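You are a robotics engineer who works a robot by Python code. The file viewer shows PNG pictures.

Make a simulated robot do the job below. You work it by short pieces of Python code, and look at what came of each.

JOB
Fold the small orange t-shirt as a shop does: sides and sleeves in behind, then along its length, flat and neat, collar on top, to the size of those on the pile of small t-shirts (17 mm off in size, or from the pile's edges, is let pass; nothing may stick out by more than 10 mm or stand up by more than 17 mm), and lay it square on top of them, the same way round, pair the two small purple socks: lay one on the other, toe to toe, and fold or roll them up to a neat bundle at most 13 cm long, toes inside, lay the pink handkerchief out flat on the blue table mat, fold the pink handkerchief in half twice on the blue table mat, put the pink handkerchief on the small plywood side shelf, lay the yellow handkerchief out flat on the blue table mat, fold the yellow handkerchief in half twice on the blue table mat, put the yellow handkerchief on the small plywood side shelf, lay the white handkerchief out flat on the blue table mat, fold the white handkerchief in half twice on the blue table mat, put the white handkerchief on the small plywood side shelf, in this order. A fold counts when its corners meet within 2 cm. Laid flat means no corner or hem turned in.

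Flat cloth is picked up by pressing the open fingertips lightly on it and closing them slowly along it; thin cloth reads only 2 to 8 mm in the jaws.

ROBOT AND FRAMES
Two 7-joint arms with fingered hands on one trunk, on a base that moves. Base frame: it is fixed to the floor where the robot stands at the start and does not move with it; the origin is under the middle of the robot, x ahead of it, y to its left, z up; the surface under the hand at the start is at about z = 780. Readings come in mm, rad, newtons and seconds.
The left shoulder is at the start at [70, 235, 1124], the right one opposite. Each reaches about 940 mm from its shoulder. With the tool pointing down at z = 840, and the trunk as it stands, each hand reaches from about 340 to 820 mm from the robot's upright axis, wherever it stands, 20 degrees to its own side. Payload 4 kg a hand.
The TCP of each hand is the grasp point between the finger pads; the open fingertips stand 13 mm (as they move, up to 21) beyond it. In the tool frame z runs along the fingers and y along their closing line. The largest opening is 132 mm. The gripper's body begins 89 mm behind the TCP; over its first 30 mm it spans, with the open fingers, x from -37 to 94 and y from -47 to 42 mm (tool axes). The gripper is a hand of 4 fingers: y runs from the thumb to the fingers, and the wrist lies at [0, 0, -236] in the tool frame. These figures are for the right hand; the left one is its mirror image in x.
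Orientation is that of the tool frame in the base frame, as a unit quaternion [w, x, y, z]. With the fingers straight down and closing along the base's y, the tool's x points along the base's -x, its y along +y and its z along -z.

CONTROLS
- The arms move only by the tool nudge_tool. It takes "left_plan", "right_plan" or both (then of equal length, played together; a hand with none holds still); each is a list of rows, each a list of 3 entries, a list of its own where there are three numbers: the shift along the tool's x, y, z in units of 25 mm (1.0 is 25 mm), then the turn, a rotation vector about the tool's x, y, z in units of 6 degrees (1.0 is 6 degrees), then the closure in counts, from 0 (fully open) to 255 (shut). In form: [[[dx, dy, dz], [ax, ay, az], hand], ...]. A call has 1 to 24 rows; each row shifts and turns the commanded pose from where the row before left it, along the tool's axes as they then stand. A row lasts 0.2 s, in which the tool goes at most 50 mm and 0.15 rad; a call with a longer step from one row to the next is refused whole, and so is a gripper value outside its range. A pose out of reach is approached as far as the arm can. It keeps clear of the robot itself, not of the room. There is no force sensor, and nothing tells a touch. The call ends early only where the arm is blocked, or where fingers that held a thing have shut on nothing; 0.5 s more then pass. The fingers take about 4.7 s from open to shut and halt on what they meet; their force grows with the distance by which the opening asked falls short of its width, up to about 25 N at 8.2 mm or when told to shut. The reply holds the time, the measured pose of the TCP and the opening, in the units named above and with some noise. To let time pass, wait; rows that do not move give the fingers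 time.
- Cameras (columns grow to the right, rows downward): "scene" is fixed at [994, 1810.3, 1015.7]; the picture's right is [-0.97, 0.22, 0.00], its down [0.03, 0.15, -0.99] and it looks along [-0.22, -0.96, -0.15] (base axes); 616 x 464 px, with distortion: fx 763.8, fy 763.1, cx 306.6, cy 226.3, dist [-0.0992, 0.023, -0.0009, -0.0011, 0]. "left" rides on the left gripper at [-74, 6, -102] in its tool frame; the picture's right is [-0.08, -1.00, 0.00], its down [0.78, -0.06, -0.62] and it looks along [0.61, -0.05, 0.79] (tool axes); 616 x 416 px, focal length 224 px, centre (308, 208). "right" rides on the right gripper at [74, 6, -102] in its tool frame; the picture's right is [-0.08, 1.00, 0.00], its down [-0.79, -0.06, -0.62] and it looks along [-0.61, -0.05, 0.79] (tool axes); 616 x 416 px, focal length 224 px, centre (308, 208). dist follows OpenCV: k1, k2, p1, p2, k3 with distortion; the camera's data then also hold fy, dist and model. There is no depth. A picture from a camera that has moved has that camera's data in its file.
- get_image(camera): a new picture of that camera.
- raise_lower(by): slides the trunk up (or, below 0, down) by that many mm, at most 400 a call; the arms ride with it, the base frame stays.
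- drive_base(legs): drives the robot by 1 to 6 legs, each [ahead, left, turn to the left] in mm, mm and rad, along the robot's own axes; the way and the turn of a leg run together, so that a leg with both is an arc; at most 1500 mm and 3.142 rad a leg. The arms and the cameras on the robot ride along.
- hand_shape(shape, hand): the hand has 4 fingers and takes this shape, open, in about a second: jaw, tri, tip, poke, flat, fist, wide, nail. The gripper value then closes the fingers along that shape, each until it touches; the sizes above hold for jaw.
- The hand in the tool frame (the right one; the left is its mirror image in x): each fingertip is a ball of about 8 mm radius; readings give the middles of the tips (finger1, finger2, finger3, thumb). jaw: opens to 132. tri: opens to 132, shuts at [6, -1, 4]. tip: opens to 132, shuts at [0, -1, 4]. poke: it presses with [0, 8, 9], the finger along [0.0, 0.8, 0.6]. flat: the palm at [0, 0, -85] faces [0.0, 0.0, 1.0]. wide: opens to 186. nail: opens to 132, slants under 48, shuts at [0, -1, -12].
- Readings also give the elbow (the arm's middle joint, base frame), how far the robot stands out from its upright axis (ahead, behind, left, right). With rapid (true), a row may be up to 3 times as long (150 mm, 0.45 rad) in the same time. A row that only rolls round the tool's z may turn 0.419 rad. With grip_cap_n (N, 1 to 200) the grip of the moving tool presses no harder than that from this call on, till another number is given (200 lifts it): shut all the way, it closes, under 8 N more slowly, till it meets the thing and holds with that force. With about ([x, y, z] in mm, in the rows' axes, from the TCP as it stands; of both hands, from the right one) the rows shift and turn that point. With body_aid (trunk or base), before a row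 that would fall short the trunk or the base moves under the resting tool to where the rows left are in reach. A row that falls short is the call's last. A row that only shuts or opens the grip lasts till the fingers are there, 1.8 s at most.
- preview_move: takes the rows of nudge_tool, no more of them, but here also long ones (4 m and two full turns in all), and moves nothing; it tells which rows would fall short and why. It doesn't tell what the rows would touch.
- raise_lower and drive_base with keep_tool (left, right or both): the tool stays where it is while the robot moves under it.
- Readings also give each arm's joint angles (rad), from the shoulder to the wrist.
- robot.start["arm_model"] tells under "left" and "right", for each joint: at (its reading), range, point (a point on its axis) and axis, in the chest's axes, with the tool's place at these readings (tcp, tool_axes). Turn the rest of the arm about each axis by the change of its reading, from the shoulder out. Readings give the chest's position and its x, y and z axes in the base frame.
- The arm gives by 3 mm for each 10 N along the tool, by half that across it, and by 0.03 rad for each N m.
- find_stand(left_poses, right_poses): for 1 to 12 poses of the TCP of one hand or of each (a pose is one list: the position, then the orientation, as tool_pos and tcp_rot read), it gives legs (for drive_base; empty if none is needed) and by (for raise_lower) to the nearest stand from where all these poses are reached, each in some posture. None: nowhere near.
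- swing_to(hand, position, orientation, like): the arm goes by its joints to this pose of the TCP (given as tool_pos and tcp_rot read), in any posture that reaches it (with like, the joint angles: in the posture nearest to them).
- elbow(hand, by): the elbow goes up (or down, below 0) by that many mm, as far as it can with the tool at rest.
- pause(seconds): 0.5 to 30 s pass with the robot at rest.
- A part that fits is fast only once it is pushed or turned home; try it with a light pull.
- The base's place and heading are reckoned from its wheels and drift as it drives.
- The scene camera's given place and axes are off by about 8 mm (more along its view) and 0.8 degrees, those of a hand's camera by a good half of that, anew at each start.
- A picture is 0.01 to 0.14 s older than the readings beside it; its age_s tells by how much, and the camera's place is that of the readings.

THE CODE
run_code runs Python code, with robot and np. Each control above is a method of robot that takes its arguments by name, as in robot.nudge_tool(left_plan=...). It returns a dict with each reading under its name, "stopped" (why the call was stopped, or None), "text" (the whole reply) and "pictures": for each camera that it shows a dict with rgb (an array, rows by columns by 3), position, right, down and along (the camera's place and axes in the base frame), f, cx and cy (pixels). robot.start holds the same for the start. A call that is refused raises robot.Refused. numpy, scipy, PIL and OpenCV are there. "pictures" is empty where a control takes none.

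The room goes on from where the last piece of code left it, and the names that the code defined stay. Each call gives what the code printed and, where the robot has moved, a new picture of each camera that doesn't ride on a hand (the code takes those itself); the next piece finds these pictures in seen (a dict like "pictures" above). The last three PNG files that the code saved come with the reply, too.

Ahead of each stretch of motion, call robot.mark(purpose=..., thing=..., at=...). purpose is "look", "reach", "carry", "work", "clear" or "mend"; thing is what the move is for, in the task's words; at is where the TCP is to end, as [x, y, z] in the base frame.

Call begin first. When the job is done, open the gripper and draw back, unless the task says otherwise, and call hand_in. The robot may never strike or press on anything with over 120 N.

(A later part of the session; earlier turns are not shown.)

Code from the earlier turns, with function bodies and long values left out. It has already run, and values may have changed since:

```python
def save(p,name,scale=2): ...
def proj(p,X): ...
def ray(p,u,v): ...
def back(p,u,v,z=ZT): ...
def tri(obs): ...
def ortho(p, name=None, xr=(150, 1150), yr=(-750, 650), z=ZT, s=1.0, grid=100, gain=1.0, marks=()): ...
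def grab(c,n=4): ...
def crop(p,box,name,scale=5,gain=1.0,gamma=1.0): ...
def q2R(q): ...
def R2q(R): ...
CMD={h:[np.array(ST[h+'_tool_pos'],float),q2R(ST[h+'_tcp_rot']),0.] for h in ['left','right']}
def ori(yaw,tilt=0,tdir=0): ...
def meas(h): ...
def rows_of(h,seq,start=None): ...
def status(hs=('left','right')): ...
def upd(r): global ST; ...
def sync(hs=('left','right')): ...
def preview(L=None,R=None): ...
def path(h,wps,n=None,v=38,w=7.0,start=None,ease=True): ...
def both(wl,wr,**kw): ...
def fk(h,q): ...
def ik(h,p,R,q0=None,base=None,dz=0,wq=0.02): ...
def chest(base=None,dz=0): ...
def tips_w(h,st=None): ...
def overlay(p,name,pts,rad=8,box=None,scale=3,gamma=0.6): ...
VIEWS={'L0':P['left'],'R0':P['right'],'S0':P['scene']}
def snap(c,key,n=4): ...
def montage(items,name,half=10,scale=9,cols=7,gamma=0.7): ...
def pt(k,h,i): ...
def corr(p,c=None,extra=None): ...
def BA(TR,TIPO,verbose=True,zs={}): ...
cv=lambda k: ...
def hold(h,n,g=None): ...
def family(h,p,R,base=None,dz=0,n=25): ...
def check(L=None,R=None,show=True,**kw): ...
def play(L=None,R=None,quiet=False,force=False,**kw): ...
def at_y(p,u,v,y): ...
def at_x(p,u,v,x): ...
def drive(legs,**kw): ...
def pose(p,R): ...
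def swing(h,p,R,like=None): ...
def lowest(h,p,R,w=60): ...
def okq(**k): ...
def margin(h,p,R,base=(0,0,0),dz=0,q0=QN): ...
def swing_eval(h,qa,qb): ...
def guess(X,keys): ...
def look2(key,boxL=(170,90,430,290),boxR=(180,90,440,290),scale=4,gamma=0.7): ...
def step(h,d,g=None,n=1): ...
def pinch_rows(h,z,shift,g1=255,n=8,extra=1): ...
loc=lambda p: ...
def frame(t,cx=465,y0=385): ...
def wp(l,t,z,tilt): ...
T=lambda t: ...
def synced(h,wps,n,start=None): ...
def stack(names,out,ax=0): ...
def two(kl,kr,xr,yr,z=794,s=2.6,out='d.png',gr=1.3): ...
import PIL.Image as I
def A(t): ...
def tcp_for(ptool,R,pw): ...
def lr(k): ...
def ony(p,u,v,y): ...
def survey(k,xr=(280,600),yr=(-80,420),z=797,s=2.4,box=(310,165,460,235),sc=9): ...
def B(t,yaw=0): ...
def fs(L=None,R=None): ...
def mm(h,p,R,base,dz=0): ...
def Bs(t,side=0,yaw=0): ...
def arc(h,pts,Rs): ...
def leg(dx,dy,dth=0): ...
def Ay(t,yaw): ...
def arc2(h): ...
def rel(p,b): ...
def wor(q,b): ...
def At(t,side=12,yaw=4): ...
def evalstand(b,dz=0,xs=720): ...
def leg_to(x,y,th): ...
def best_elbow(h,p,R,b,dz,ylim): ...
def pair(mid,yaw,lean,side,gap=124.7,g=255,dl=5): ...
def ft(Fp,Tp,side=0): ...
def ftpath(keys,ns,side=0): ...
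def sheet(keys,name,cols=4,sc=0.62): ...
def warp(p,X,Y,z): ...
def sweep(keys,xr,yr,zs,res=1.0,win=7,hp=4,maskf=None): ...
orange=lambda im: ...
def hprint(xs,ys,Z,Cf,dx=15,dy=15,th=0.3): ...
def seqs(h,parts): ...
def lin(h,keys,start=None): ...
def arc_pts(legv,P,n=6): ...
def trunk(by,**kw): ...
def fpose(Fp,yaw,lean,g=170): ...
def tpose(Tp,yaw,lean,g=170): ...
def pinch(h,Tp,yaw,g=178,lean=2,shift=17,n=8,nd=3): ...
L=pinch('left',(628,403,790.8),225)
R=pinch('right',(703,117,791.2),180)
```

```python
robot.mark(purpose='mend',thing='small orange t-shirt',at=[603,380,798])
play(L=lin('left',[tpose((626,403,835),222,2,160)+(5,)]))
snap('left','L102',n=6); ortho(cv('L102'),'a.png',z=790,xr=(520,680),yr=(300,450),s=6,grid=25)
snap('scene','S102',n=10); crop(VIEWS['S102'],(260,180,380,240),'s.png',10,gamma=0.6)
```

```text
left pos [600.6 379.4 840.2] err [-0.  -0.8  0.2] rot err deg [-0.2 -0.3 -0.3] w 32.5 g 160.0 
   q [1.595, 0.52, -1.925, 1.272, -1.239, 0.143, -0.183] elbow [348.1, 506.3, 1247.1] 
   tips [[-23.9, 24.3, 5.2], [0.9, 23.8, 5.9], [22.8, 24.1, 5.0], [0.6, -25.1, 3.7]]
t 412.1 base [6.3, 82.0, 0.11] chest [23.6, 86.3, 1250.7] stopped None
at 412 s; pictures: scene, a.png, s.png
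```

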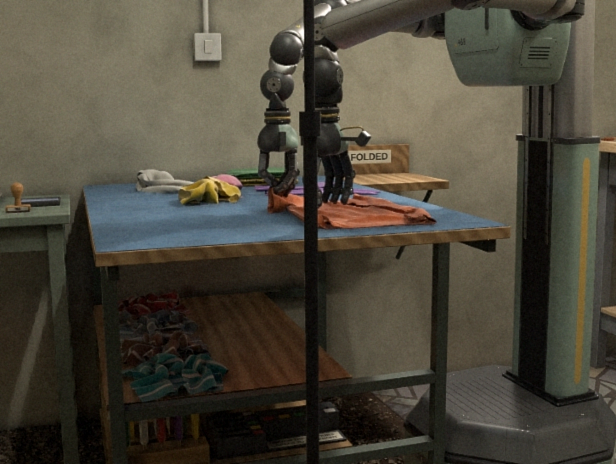

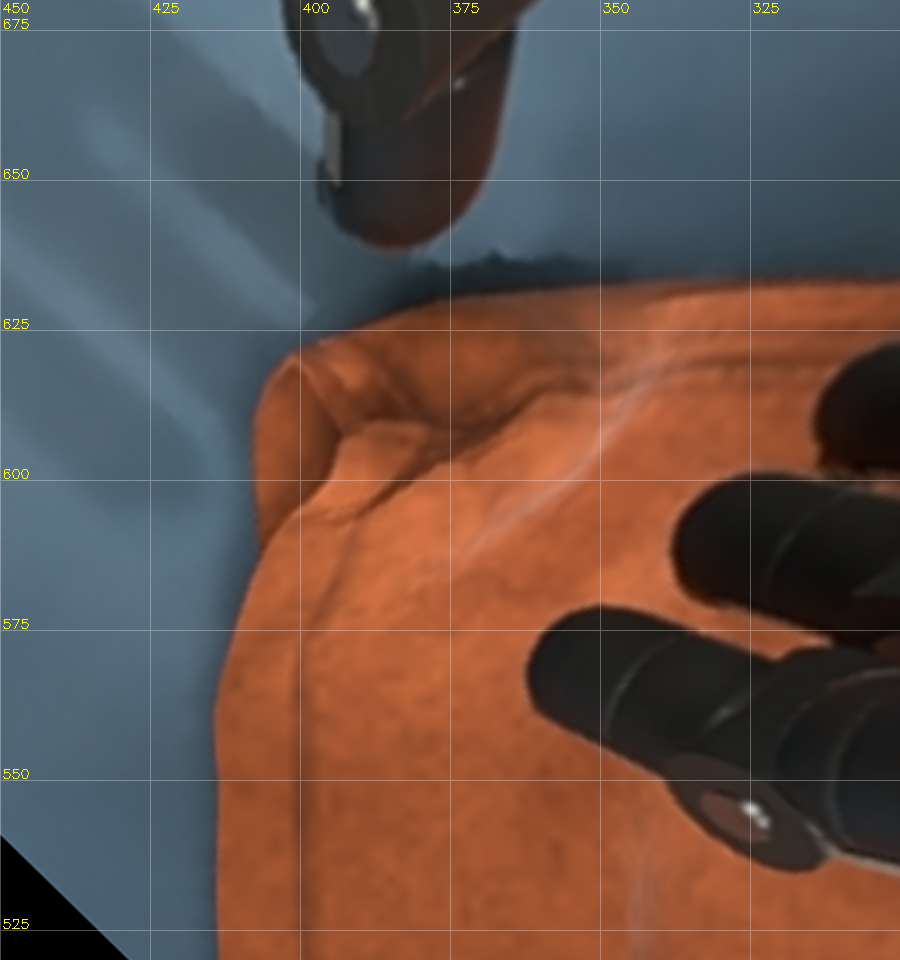

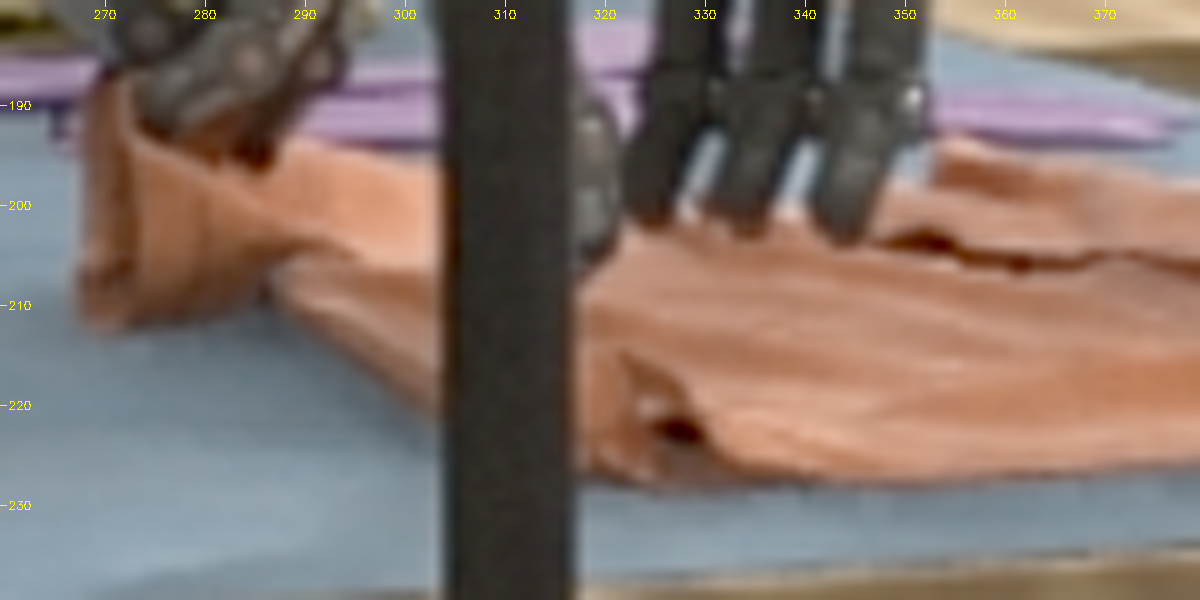

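```python
L=pinch('left',(630,405,790.6),222,g=165,shift=4); play(L=L)
L=path('left',[(CMD['left'][0]+[-10,0,22],ori(215),255)],n=3); play(L=L)
snap('left','L103');snap('right','R103');lr('103'); snap('scene','S103',n=10); crop(VIEWS['S103'],(260,180,380,240),'s.png',10,gamma=0.6)
```

```text
left pos [603.4 380.4 797.7] err [0.8 0.1 2.2] rot err deg [-0.2 -0.3 -0.3] w 6.3 g 255.0 
   q [1.52, 0.483, -1.944, 1.187, -1.176, 0.124, -0.218] elbow [353.1, 495.1, 1222.0] 
   tips [[-22.8, 0.7, 0.5], [-0.2, 12.1, 3.9], [23.7, 2.1, 0.6], [-0.3, -3.6, -0.4]]
t 416.0 base [6.3, 82.0, 0.11] chest [23.3, 86.2, 1250.8] stopped None
left pos [593.1 380.5 817.8] err [0.5 0.2 0.3] rot err deg [ 0.1 -0.3 -0.3] w 3.8 g 255 
   q [1.571, 0.534, -1.951, 1.325, -1.189, 0.075, -0.265] elbow [344.9, 510.1, 1238.1] 
   tips [[-22.4, -0.5, 0.0], [0.0, 12.9, 4.3], [23.2, 1.9, 1.6], [-0.1, -3.2, -1.4]]
t 417.2 base [6.2, 82.0, 0.11] chest [23.6, 86.3, 1250.7] stopped None
at 418 s; pictures: scene, lr.png, s.png
```

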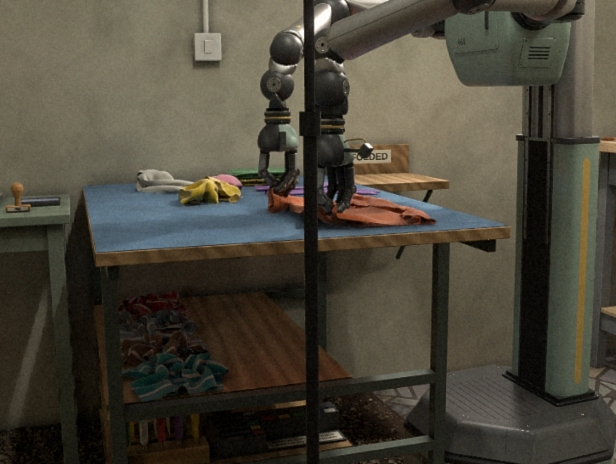

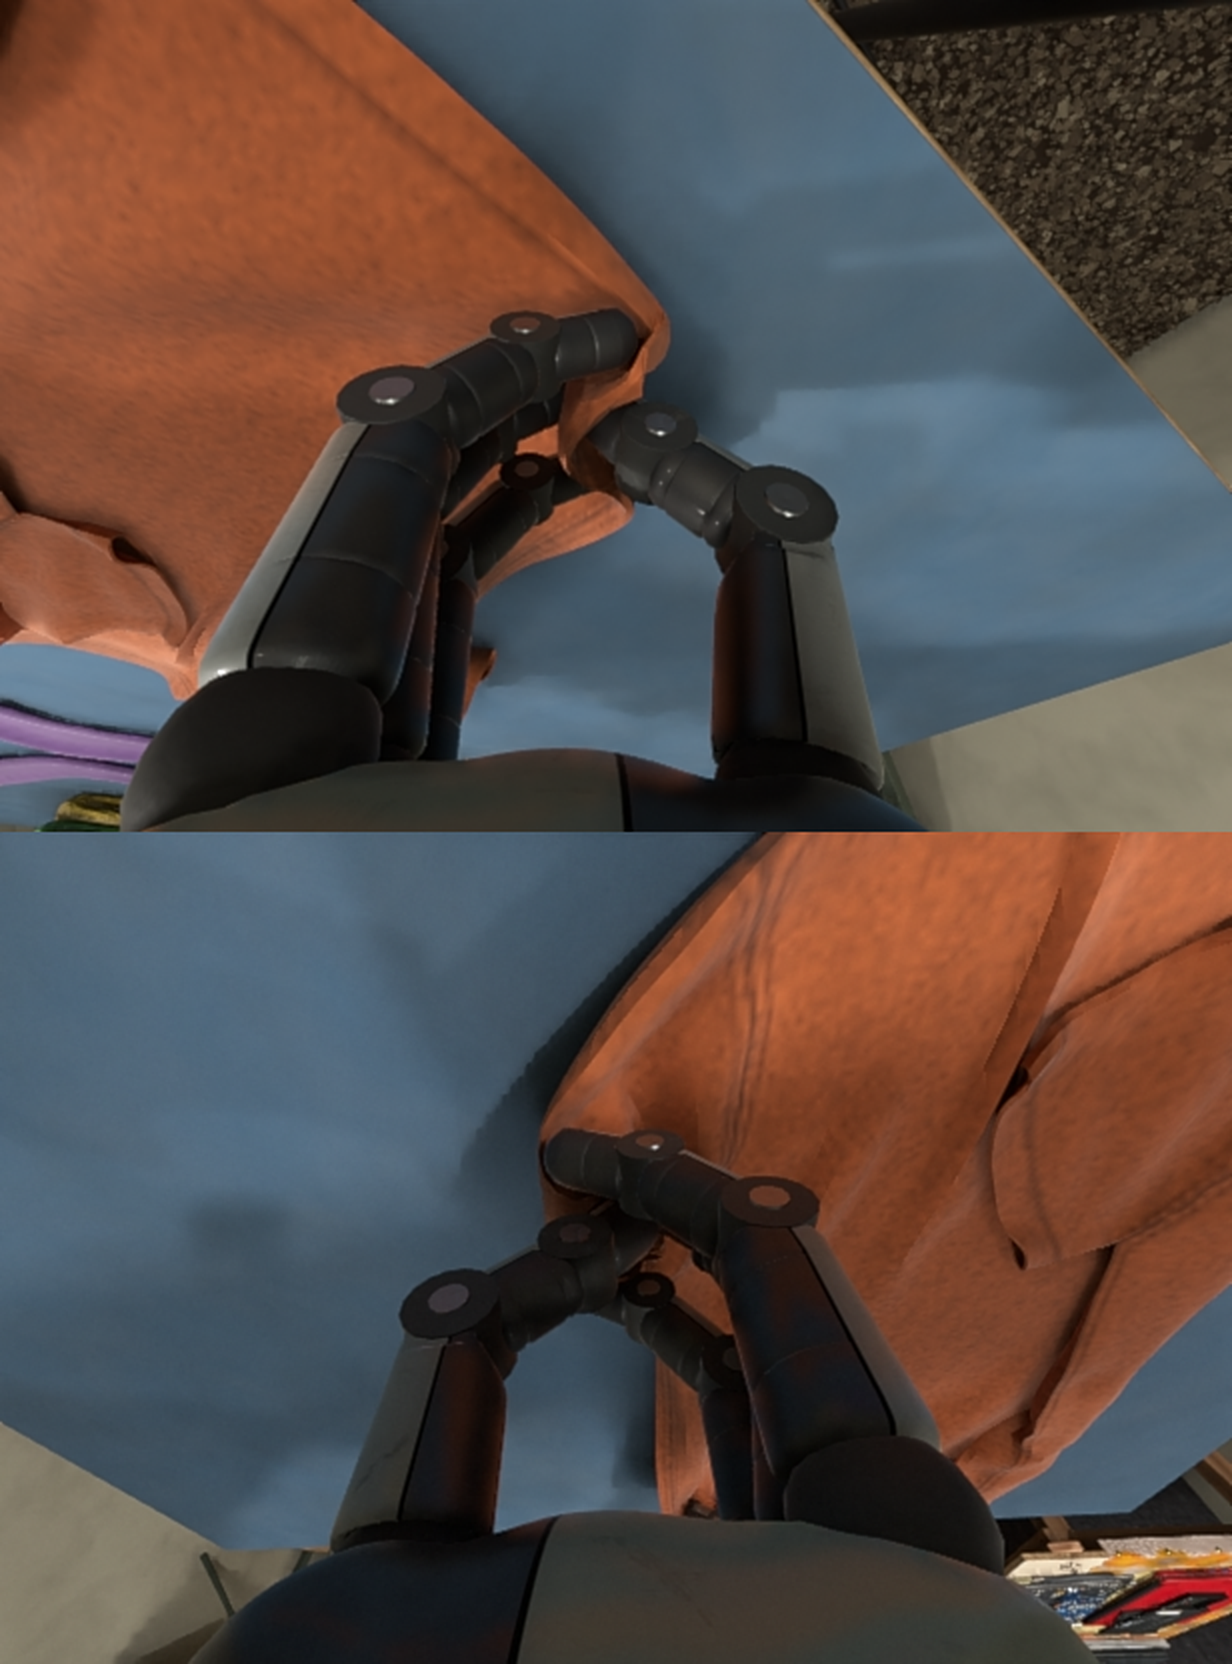

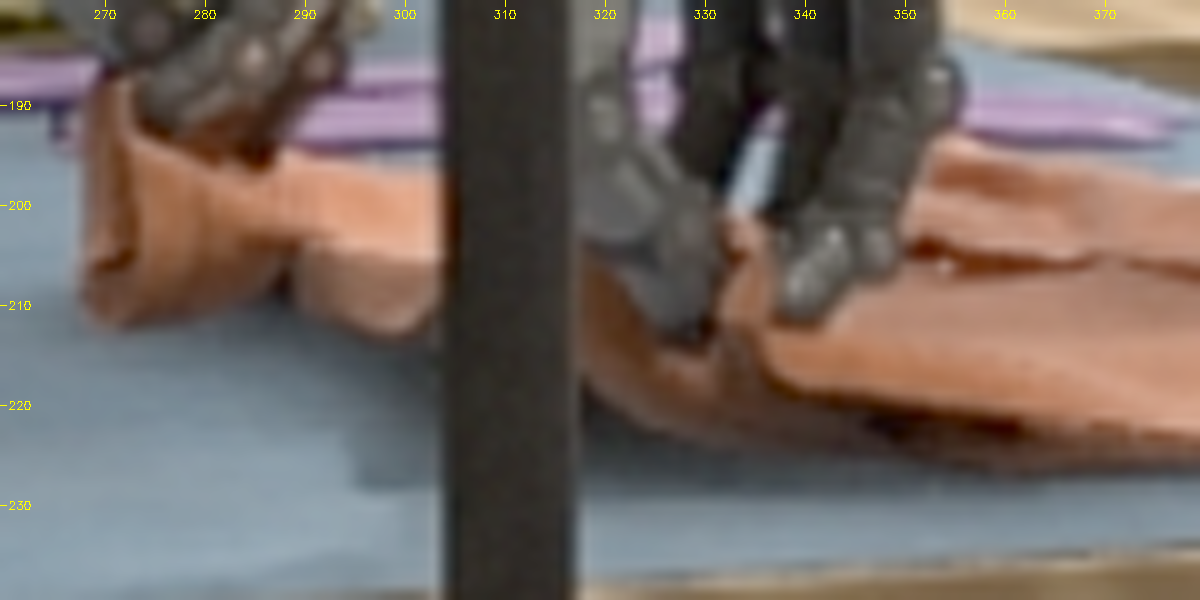

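```python
robot.mark(purpose='work',thing='small orange t-shirt',at=[497,380,812])
L=synced('left',[((562,381,848),ori(190),255),((524,381,842),ori(163),255),((498,381,814),ori(142),255)],13)
R=synced('right',[((590,117,878),ori(180),255),((518,115,872),ori(178),255),((462,113,818),ori(176),255)],13)
play(L=L,R=R)
survey('104',xr=(340,640),yr=(-50,450),z=795,s=2.4,box=(290,170,450,240),sc=9); lr('104'); I.open('d.png').save('d.png')
```

```text
left pos [497.7 381.3 813.6] err [-0.3  0.3 -0.4] rot err deg [-0.1 -0.3  0.1] w 0.0 g 255 
   q [1.703, 0.695, -2.154, 1.766, -1.052, -0.009, -1.299] elbow [308.9, 556.8, 1269.9] 
   tips [[-23.3, -4.1, 0.0], [0.2, 14.8, 6.3], [22.9, -3.9, -0.3], [0.2, 0.6, -1.0]]
right pos [462.  113.  817.2] err [ 0.   0.  -0.8] rot err deg [ 0.2 -0.2 -0.1] w 0.0 g 255 
   q [1.592, 0.213, -1.969, 1.78, -1.178, -0.079, 0.161] elbow [448.9, -149.9, 1245.0] 
   tips [[22.6, -9.3, -1.7], [-0.9, 15.4, 9.0], [-22.7, -9.6, -1.4], [-0.5, 4.0, -1.2]]
t 420.6 base [6.3, 82.0, 0.11] chest [22.6, 86.4, 1250.8] stopped None
at 421 s; pictures: scene, s.png, lr.png, d.png
```

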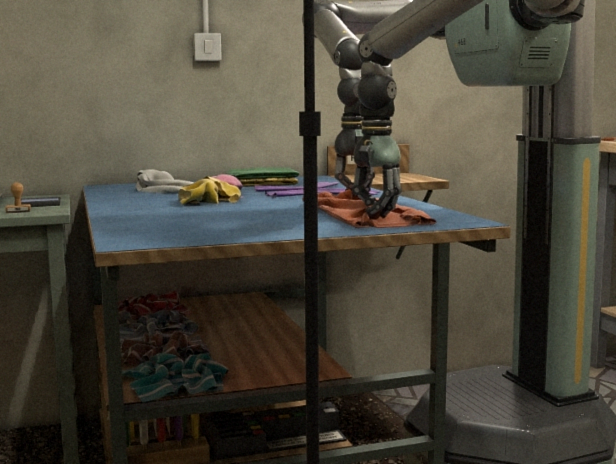

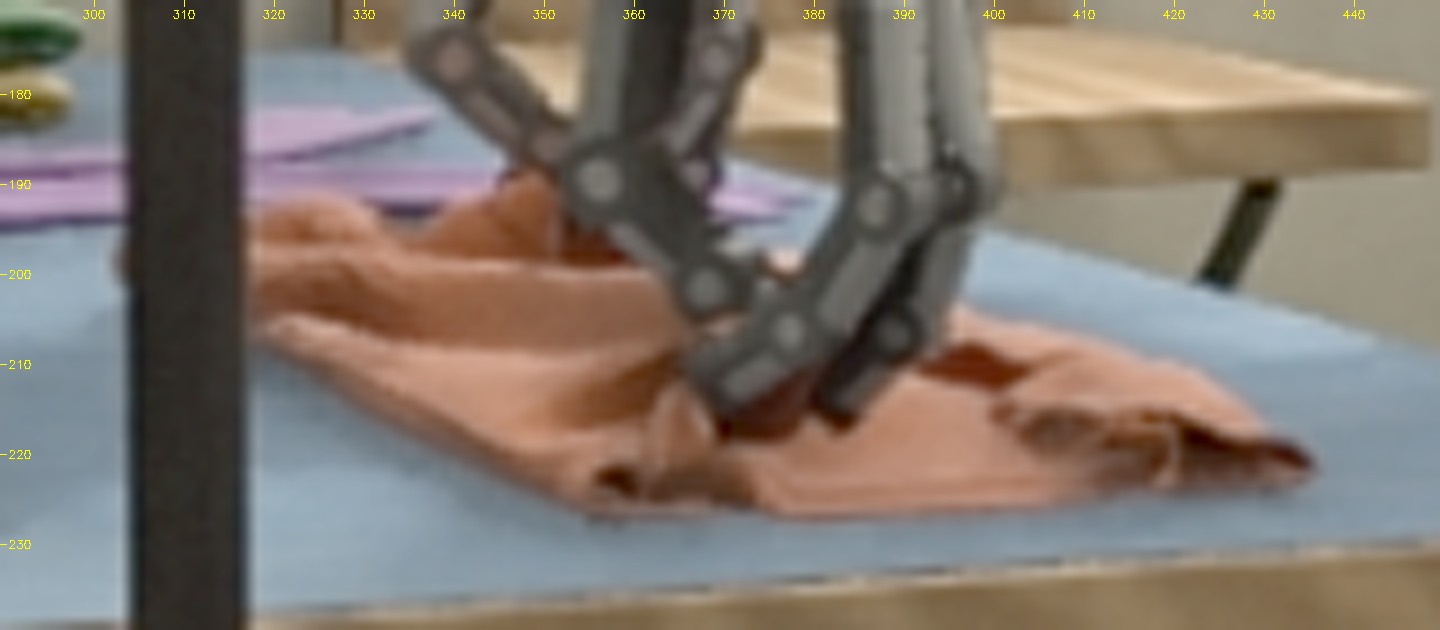

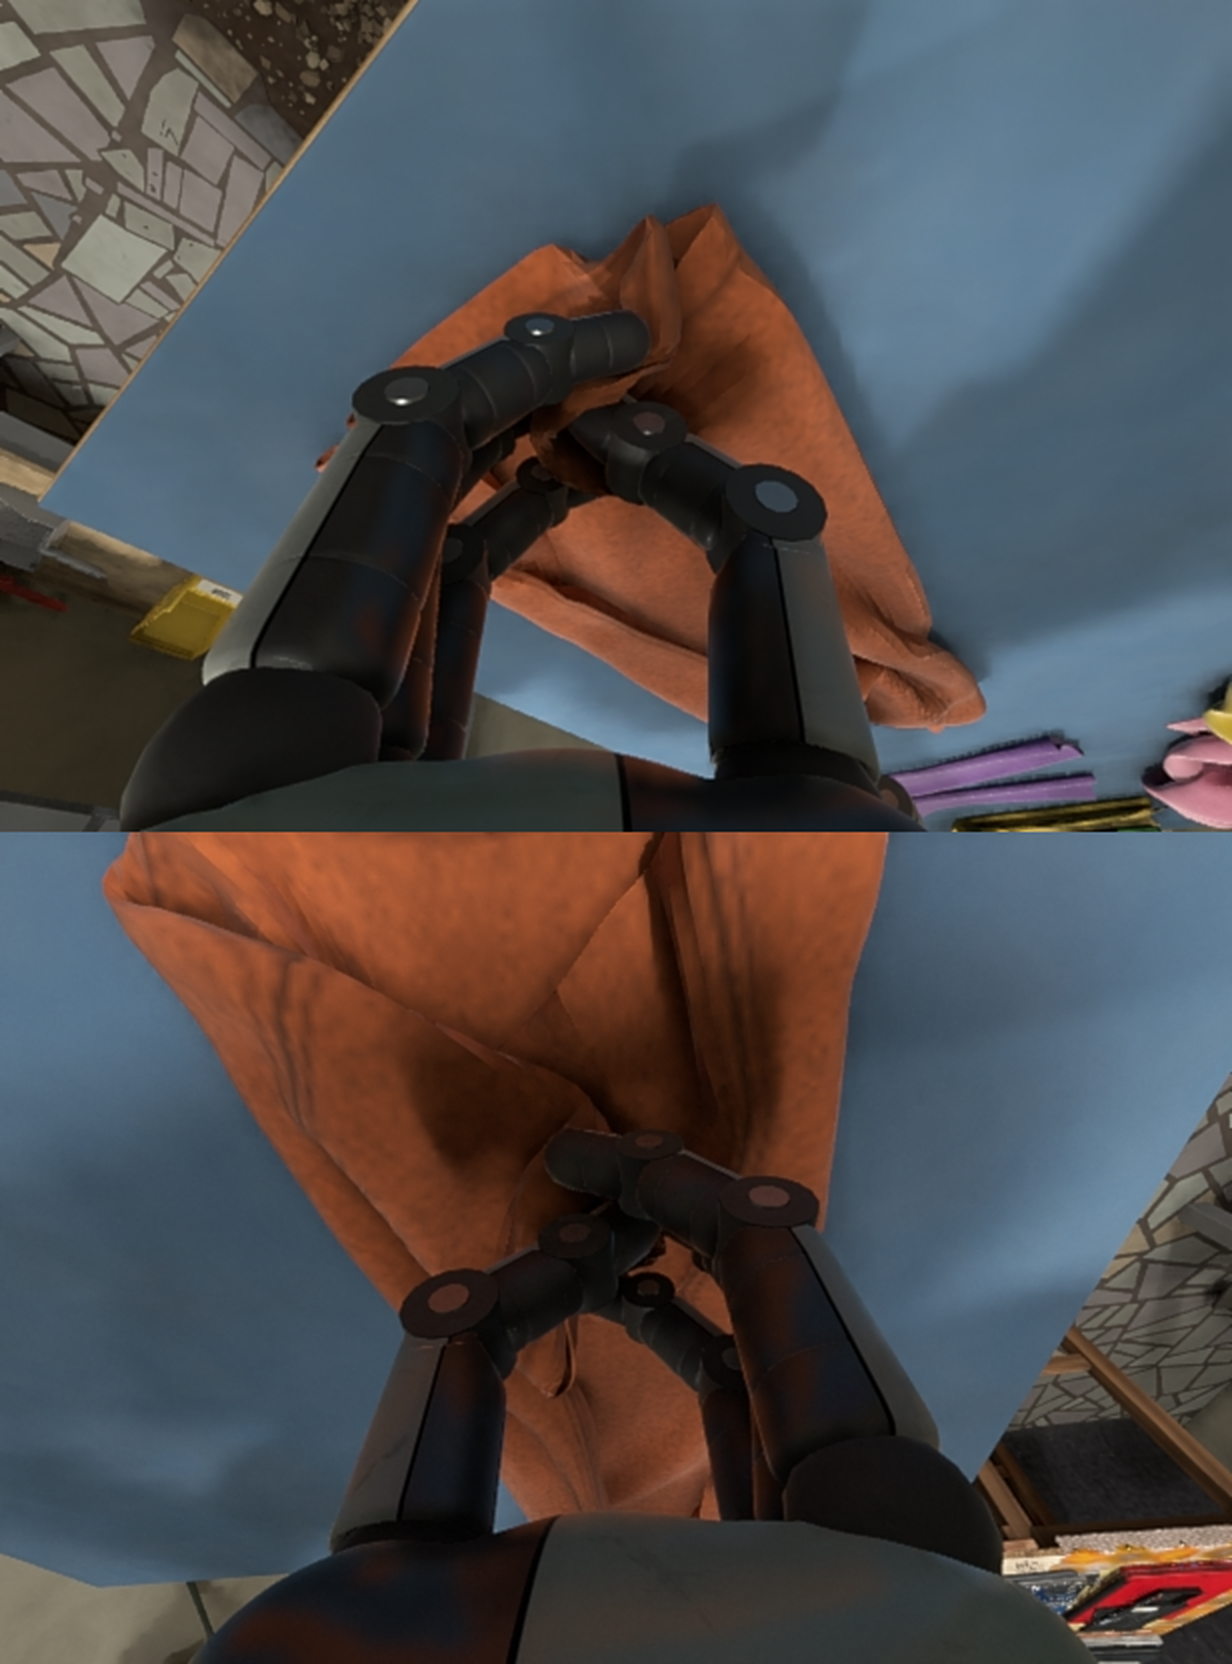

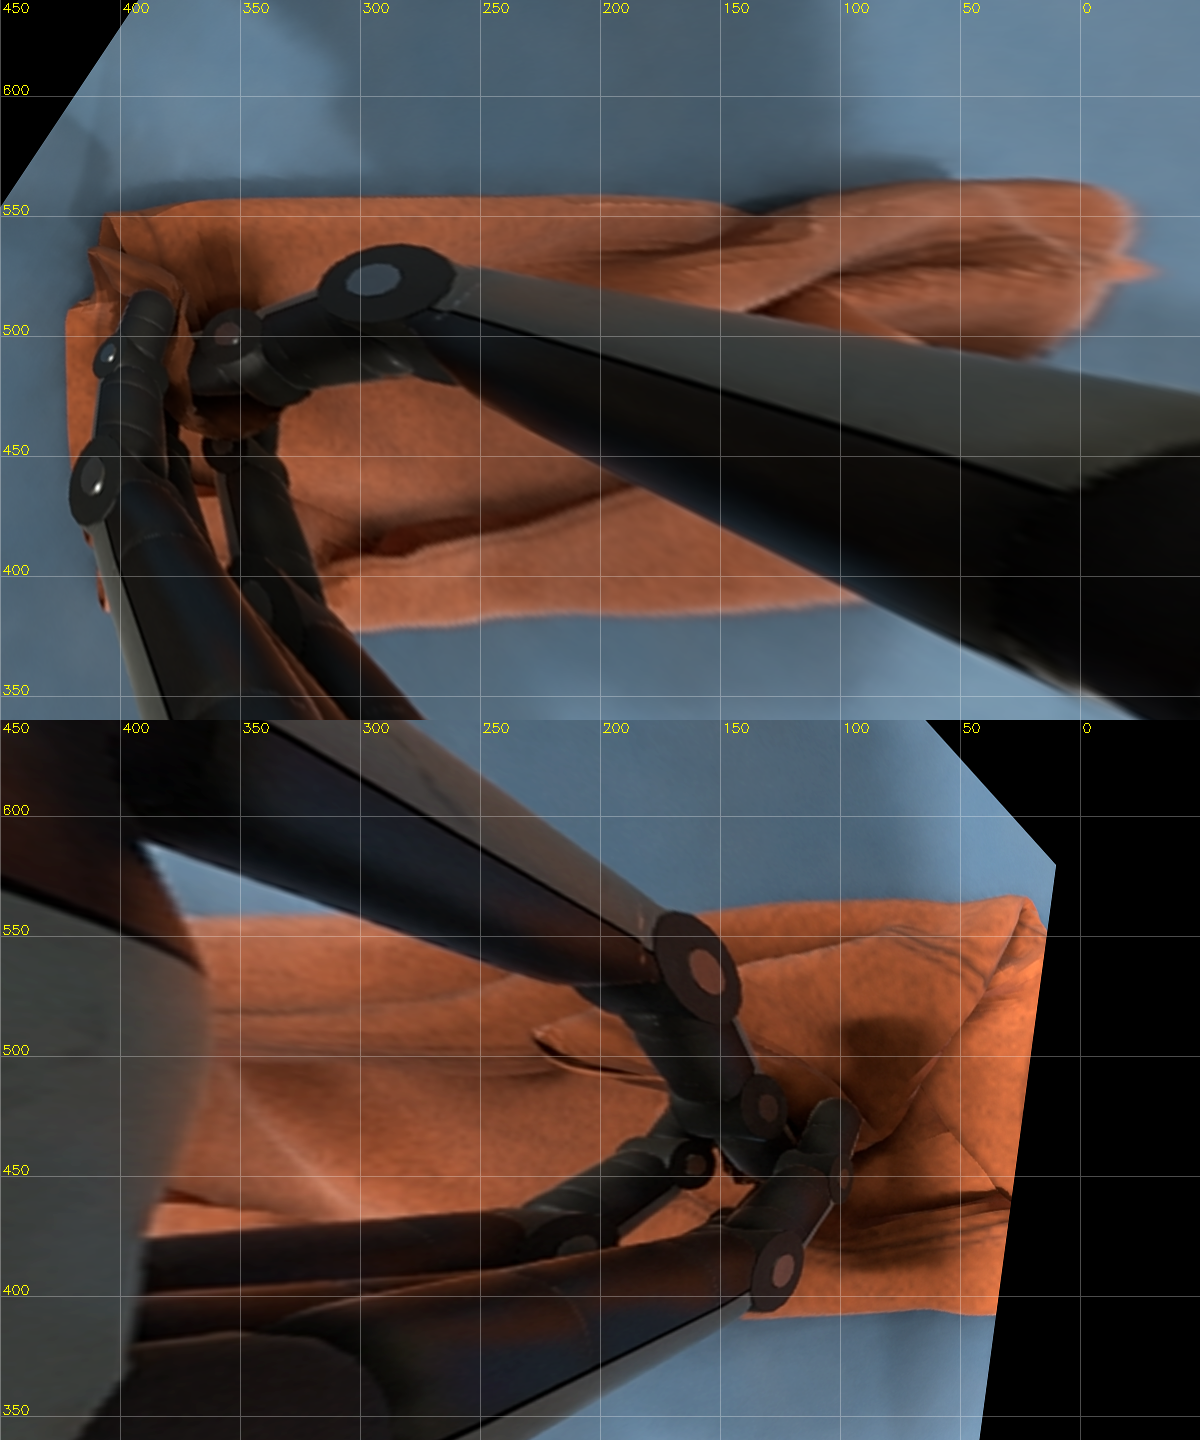

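```python
L=lin('left',[((476,382,808),ori(142),255,3),tpose((478,380,801),142,3,200)+(3,),tpose((458,392,799.5),146,10,185)+(3,),tpose((456,393,830),150,10,170)+(2,)])
R=lin('right',[((442,111,812),ori(176),255,3),tpose((444,111,805),176,3,200)+(3,),tpose((412,112,803),176,10,185)+(3,),tpose((410,112,832),176,10,170)+(2,)])
L+=path('left',[((470,350,900),ori(175),150)],start=L[-1],n=4); R+=path('right',[((480,90,900),ori(180),150)],start=R[-1],n=4)
play(L=L,R=R)
survey('105',xr=(340,620),yr=(-50,450),z=797,s=2.4,box=(290,170,450,240),sc=9); lr('105'); I.open('d.png').save('d.png')
```

```text
Traceback (most recent call last):
  File "code183", line 4, in <module>
    play(L=L,R=R)
    ~~~~^^^^^^^^^
  File "code12", line 18, in play
    r=robot.nudge_tool(**args,**kw); upd(r)
Refused: row 13 steps farther than a row can; nothing moved
at 421 s; pictures: scene
```

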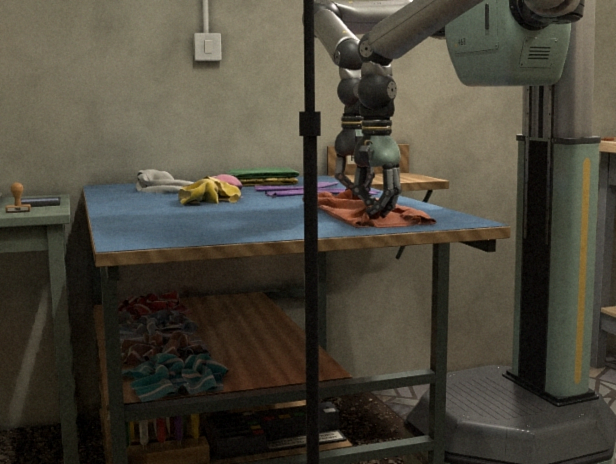

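```python
_play0=play
def play(L=None,R=None,**kw):
    S={h:list(s) for h,s in (('left',L),('right',R)) if s is not None}; n=max(len(s) for s in S.values())
    for h in S: S[h]+=[S[h][-1]]*(n-len(S[h]))
    O={h:[] for h in S}; prev={h:CMD[h] for h in S}
    for i in range(n):
        k=1
        for h in S:
            k=max(k,int(np.ceil(np.linalg.norm(np.array(S[h][i][0])-prev[h][0])/49)),int(np.ceil((prev[h][1].inv()*S[h][i][1]).magnitude()/0.147)))
        for h in S:
            O[h]+= [S[h][i]] if k==1 else lin(h,[tuple(S[h][i])+(k,)],start=prev[h]); prev[h]=(np.array(S[h][i][0],float),S[h][i][1],S[h][i][2])
    return _play0(L=O.get('left'),R=O.get('right'),**kw)
L=lin('left',[((476,382,807),ori(142),255,3),((476,382,807),ori(142),195,1),tpose((488,372,801),142,4,195)+(1,),tpose((458,392,799.5),146,10,190)+(3,),tpose((456,393,830),150,10,170)+(2,)])
R=lin('right',[((442,111,811),ori(176),255,3),((442,111,811),ori(176),195,1),tpose((458,110,805),176,4,195)+(1,),tpose((414,112,803),176,10,190)+(3,),tpose((412,112,832),176,10,170)+(2,)])
L+=path('left',[((470,350,900),ori(175),150)],start=L[-1],n=5); R+=path('right',[((480,90,900),ori(180),150)],start=R[-1],n=5)
play(L=L,R=R)
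survey('105',xr=(340,620),yr=(-50,450),z=797,s=2.4,box=(290,170,450,240),sc=9); lr('105'); I.open('d.png').save('d.png')
```

```text
left pos [470.2 350.1 900.4] err [0.2 0.1 0.4] rot err deg [-0.  -0.2  0.2] w 53.5 g 150 
   q [1.831, 0.737, -2.019, 1.981, -1.241, 0.054, -0.552] elbow [295.1, 566.2, 1306.9] 
   tips [[-22.9, 34.4, 4.5], [-0.2, 34.8, 4.3], [24.0, 34.6, 4.6], [-0.3, -36.9, 4.4]]
right pos [480.2  89.8 899.6] err [ 0.2 -0.2 -0.4] rot err deg [ 0.2 -0.   0. ] w 53.2 g 150 
   q [1.792, 0.297, -1.946, 1.883, -1.208, 0.094, 0.105] elbow [441.0, -180.0, 1313.1] 
   tips [[23.4, 35.2, 4.8], [0.5, 35.7, 6.1], [-23.7, 35.2, 4.6], [0.5, -35.6, 3.7]]
t 424.8 base [6.3, 82.0, 0.11] chest [22.6, 86.0, 1250.7] stopped None
at 425 s; pictures: scene, s.png, lr.png, d.png
```

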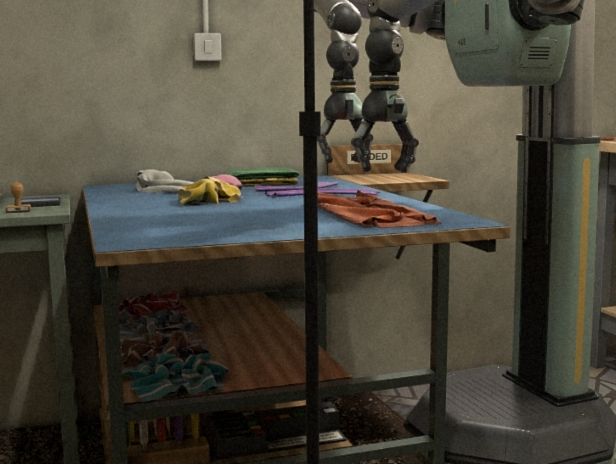

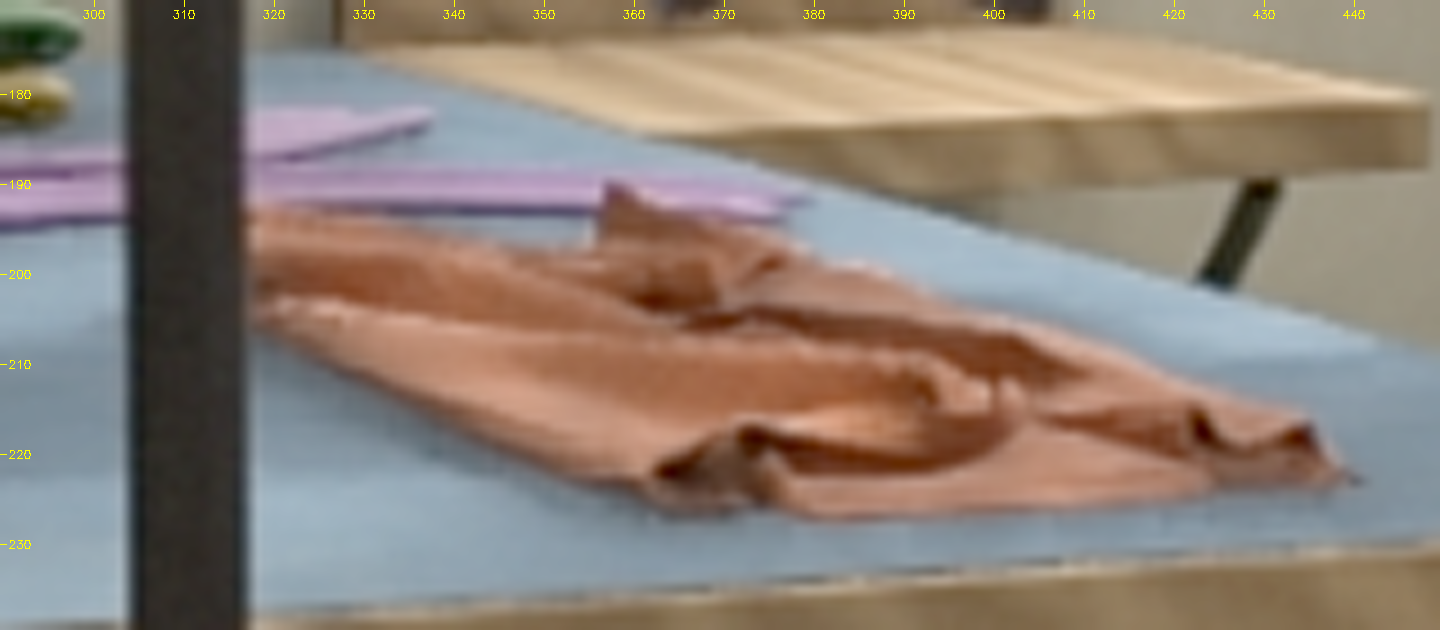

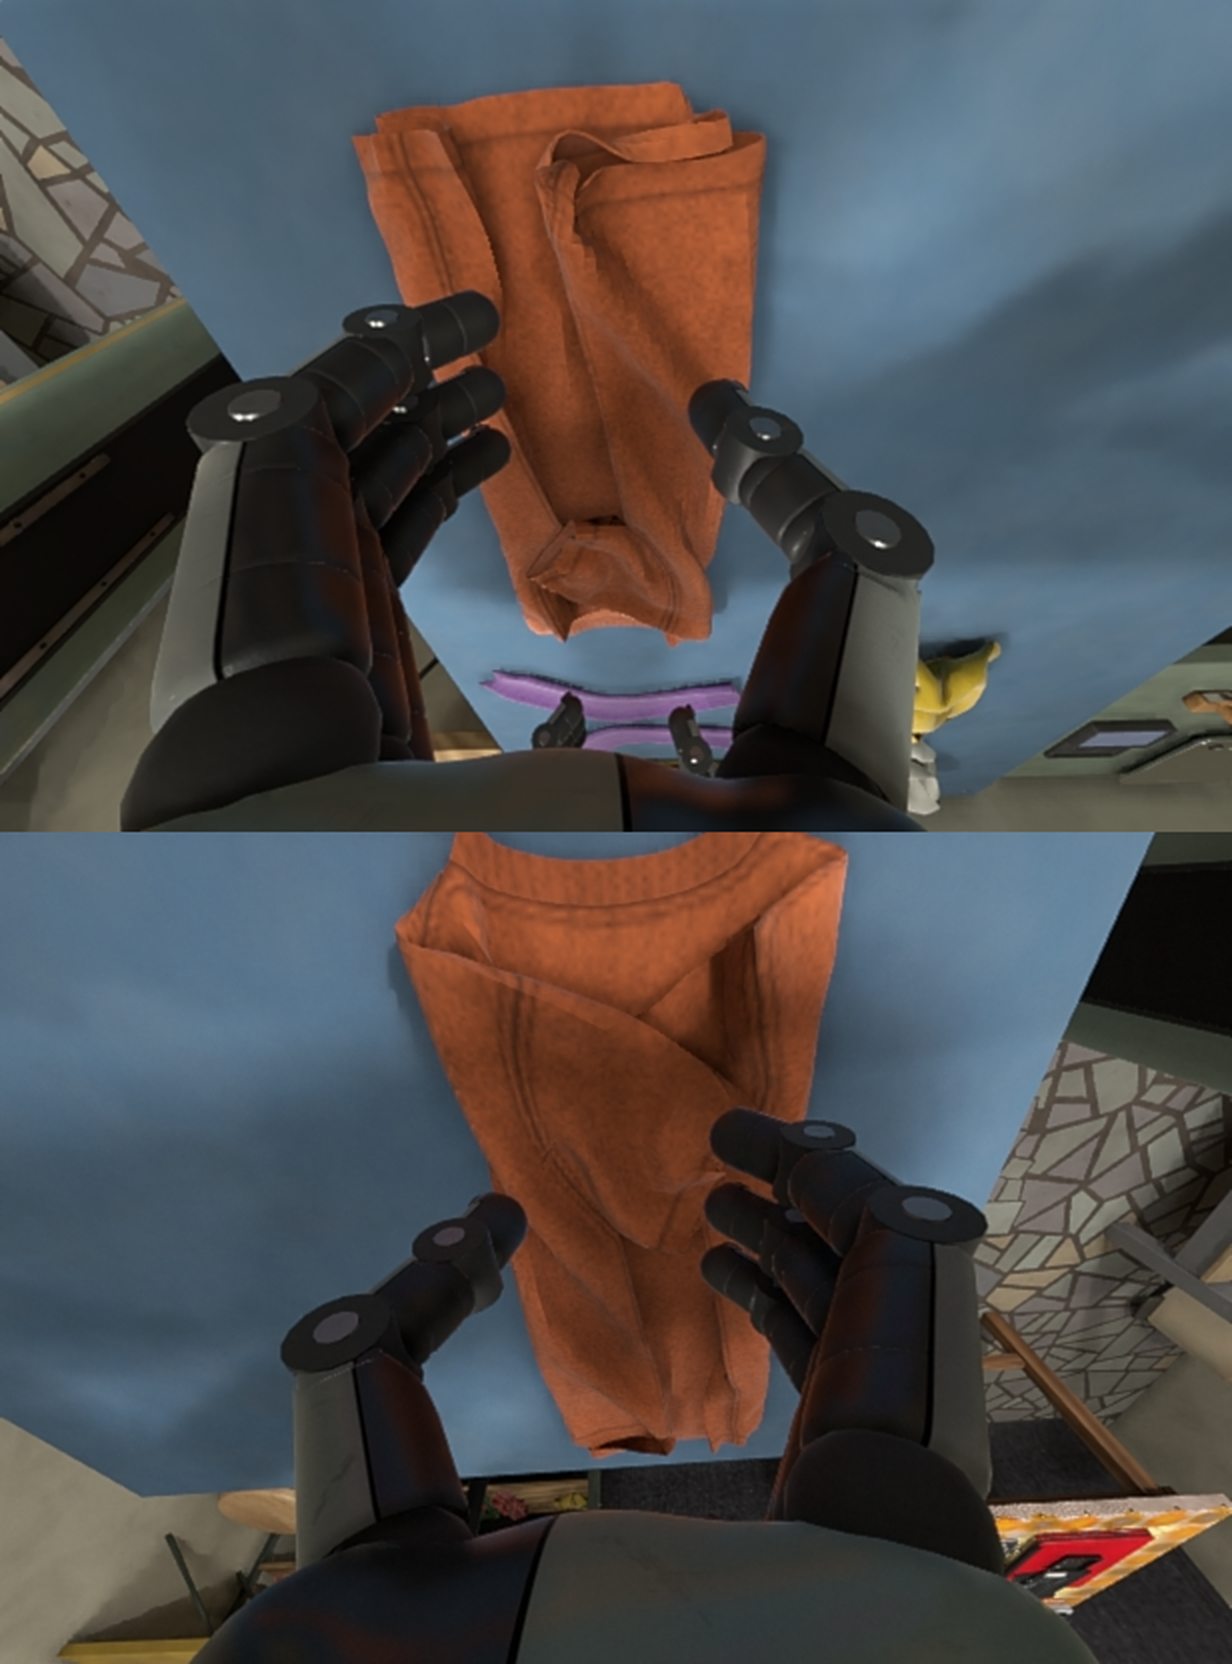

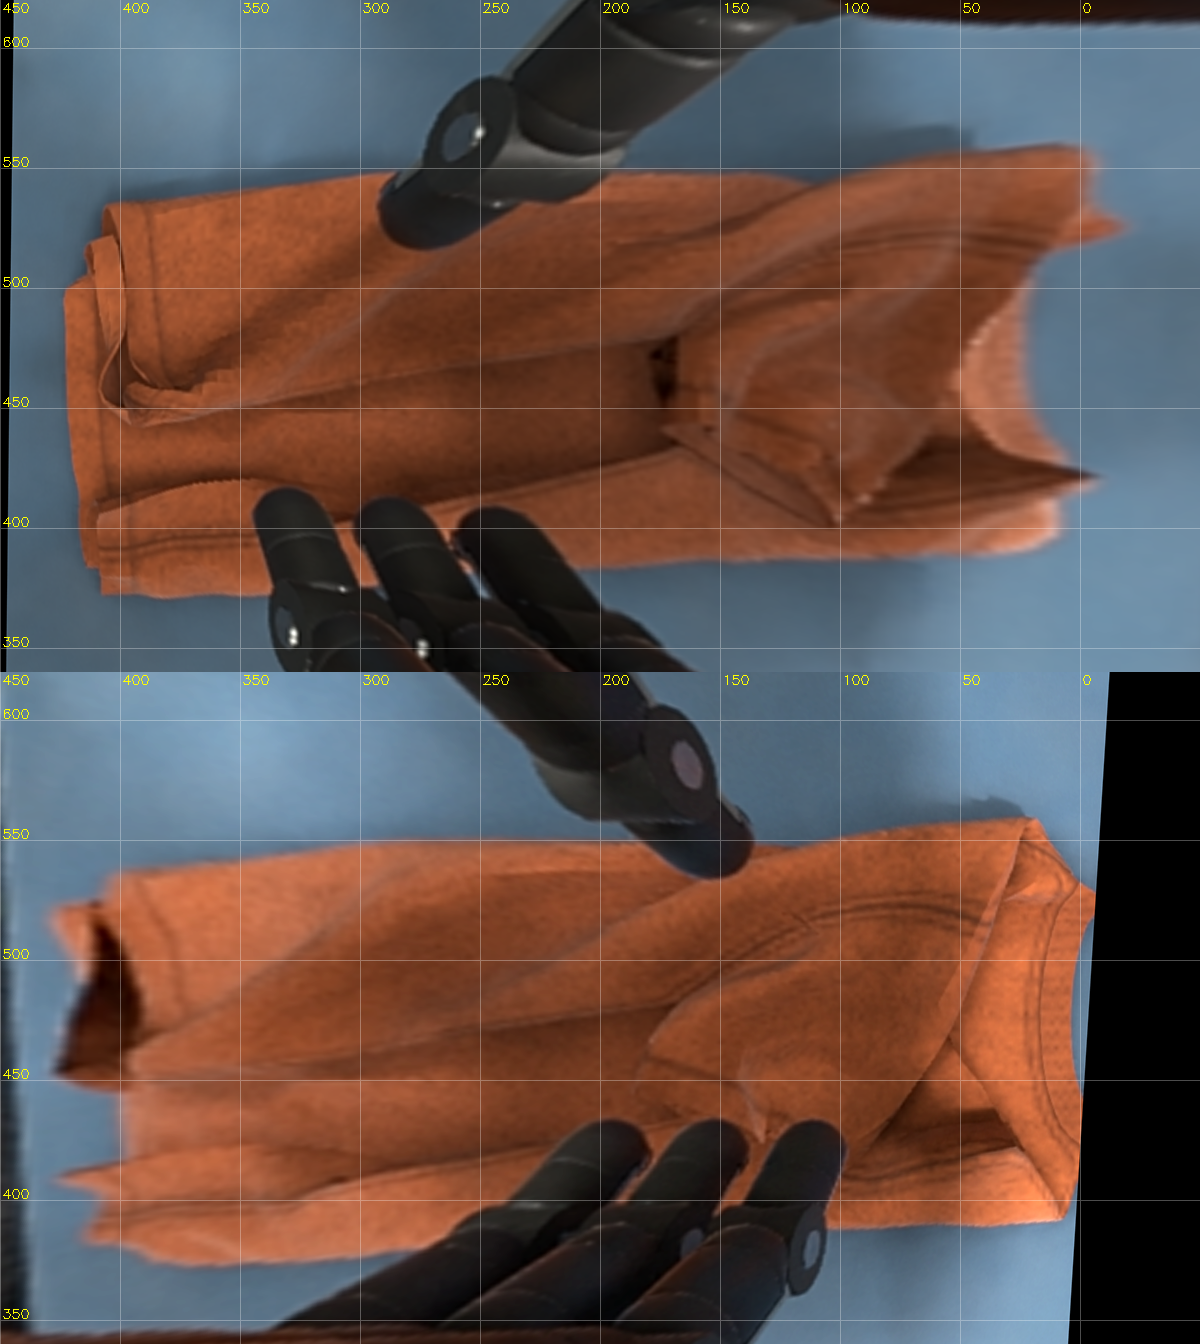

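```python
def pat(h,spots,start=None,yaw=180,lean=12,zup=832,g=170):
    s=[]; st=start or CMD[h]
    for (x,y,z,dx,dy) in spots:
        P=fpose((x,y,zup),yaw,lean,g); n=max(2,int(np.ceil(np.linalg.norm(P[0]-st[0])/40)))
        s+=lin(h,[P+(n,),fpose((x+dx*0.6,y+dy*0.6,z+6),yaw,lean,g)+(2,),fpose((x+dx,y+dy,z),yaw,lean,g)+(1,),fpose((x+dx,y+dy,z),yaw,lean,g)+(1,),fpose((x+dx,y+dy,zup),yaw,lean,g)+(1,)],start=st); st=s[-1]
    return s
robot.mark(purpose='work',thing='small orange t-shirt',at=[560,140,812])
R=pat('right',[(545,48,798.5,-16,0),(535,125,799,-14,0),(450,125,802,-6,0)],zup=838)
L=pat('left',[(470,365,798,-3,0),(528,330,797,-10,0),(534,255,797,-14,0)],zup=830)
play(L=L,R=R,quiet=True)
L,R=both([((450,365,900),ori(150),160)],[((520,130,900),ori(150),160)]); play(L=L,R=R)
survey('106',xr=(340,620),yr=(-50,450),z=797,s=2.4,box=(290,170,450,240),sc=9); lr('106'); I.open('d.png').save('d.png')
```

```text
left pos [449.3 365.4 900.2] err [-0.7  0.4  0.2] rot err deg [ 0.1 -0.1 -0.2] w 47.9 g 160 
   q [1.883, 0.792, -2.086, 2.058, -1.211, 0.044, -0.984] elbow [278.9, 579.0, 1315.0] 
   tips [[-22.8, 32.7, 6.3], [0.0, 31.6, 6.2], [22.4, 33.6, 4.1], [-0.6, -34.6, 4.2]]
right pos [519.9 130.  899. ] err [-0.1  0.  -1. ] rot err deg [-0.2 -0.4  0. ] w 49.3 g 160 
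   q [1.763, 0.175, -1.927, 1.648, -1.236, 0.143, 0.527] elbow [445.0, -136.9, 1303.9] 
   tips [[23.6, 32.6, 5.3], [-0.4, 32.8, 5.3], [-22.9, 32.6, 5.7], [-0.3, -34.5, 2.1]]
t 431.5 base [6.3, 82.0, 0.11] chest [22.5, 86.5, 1250.5] stopped None
at 432 s; pictures: scene, s.png, lr.png, d.png
```

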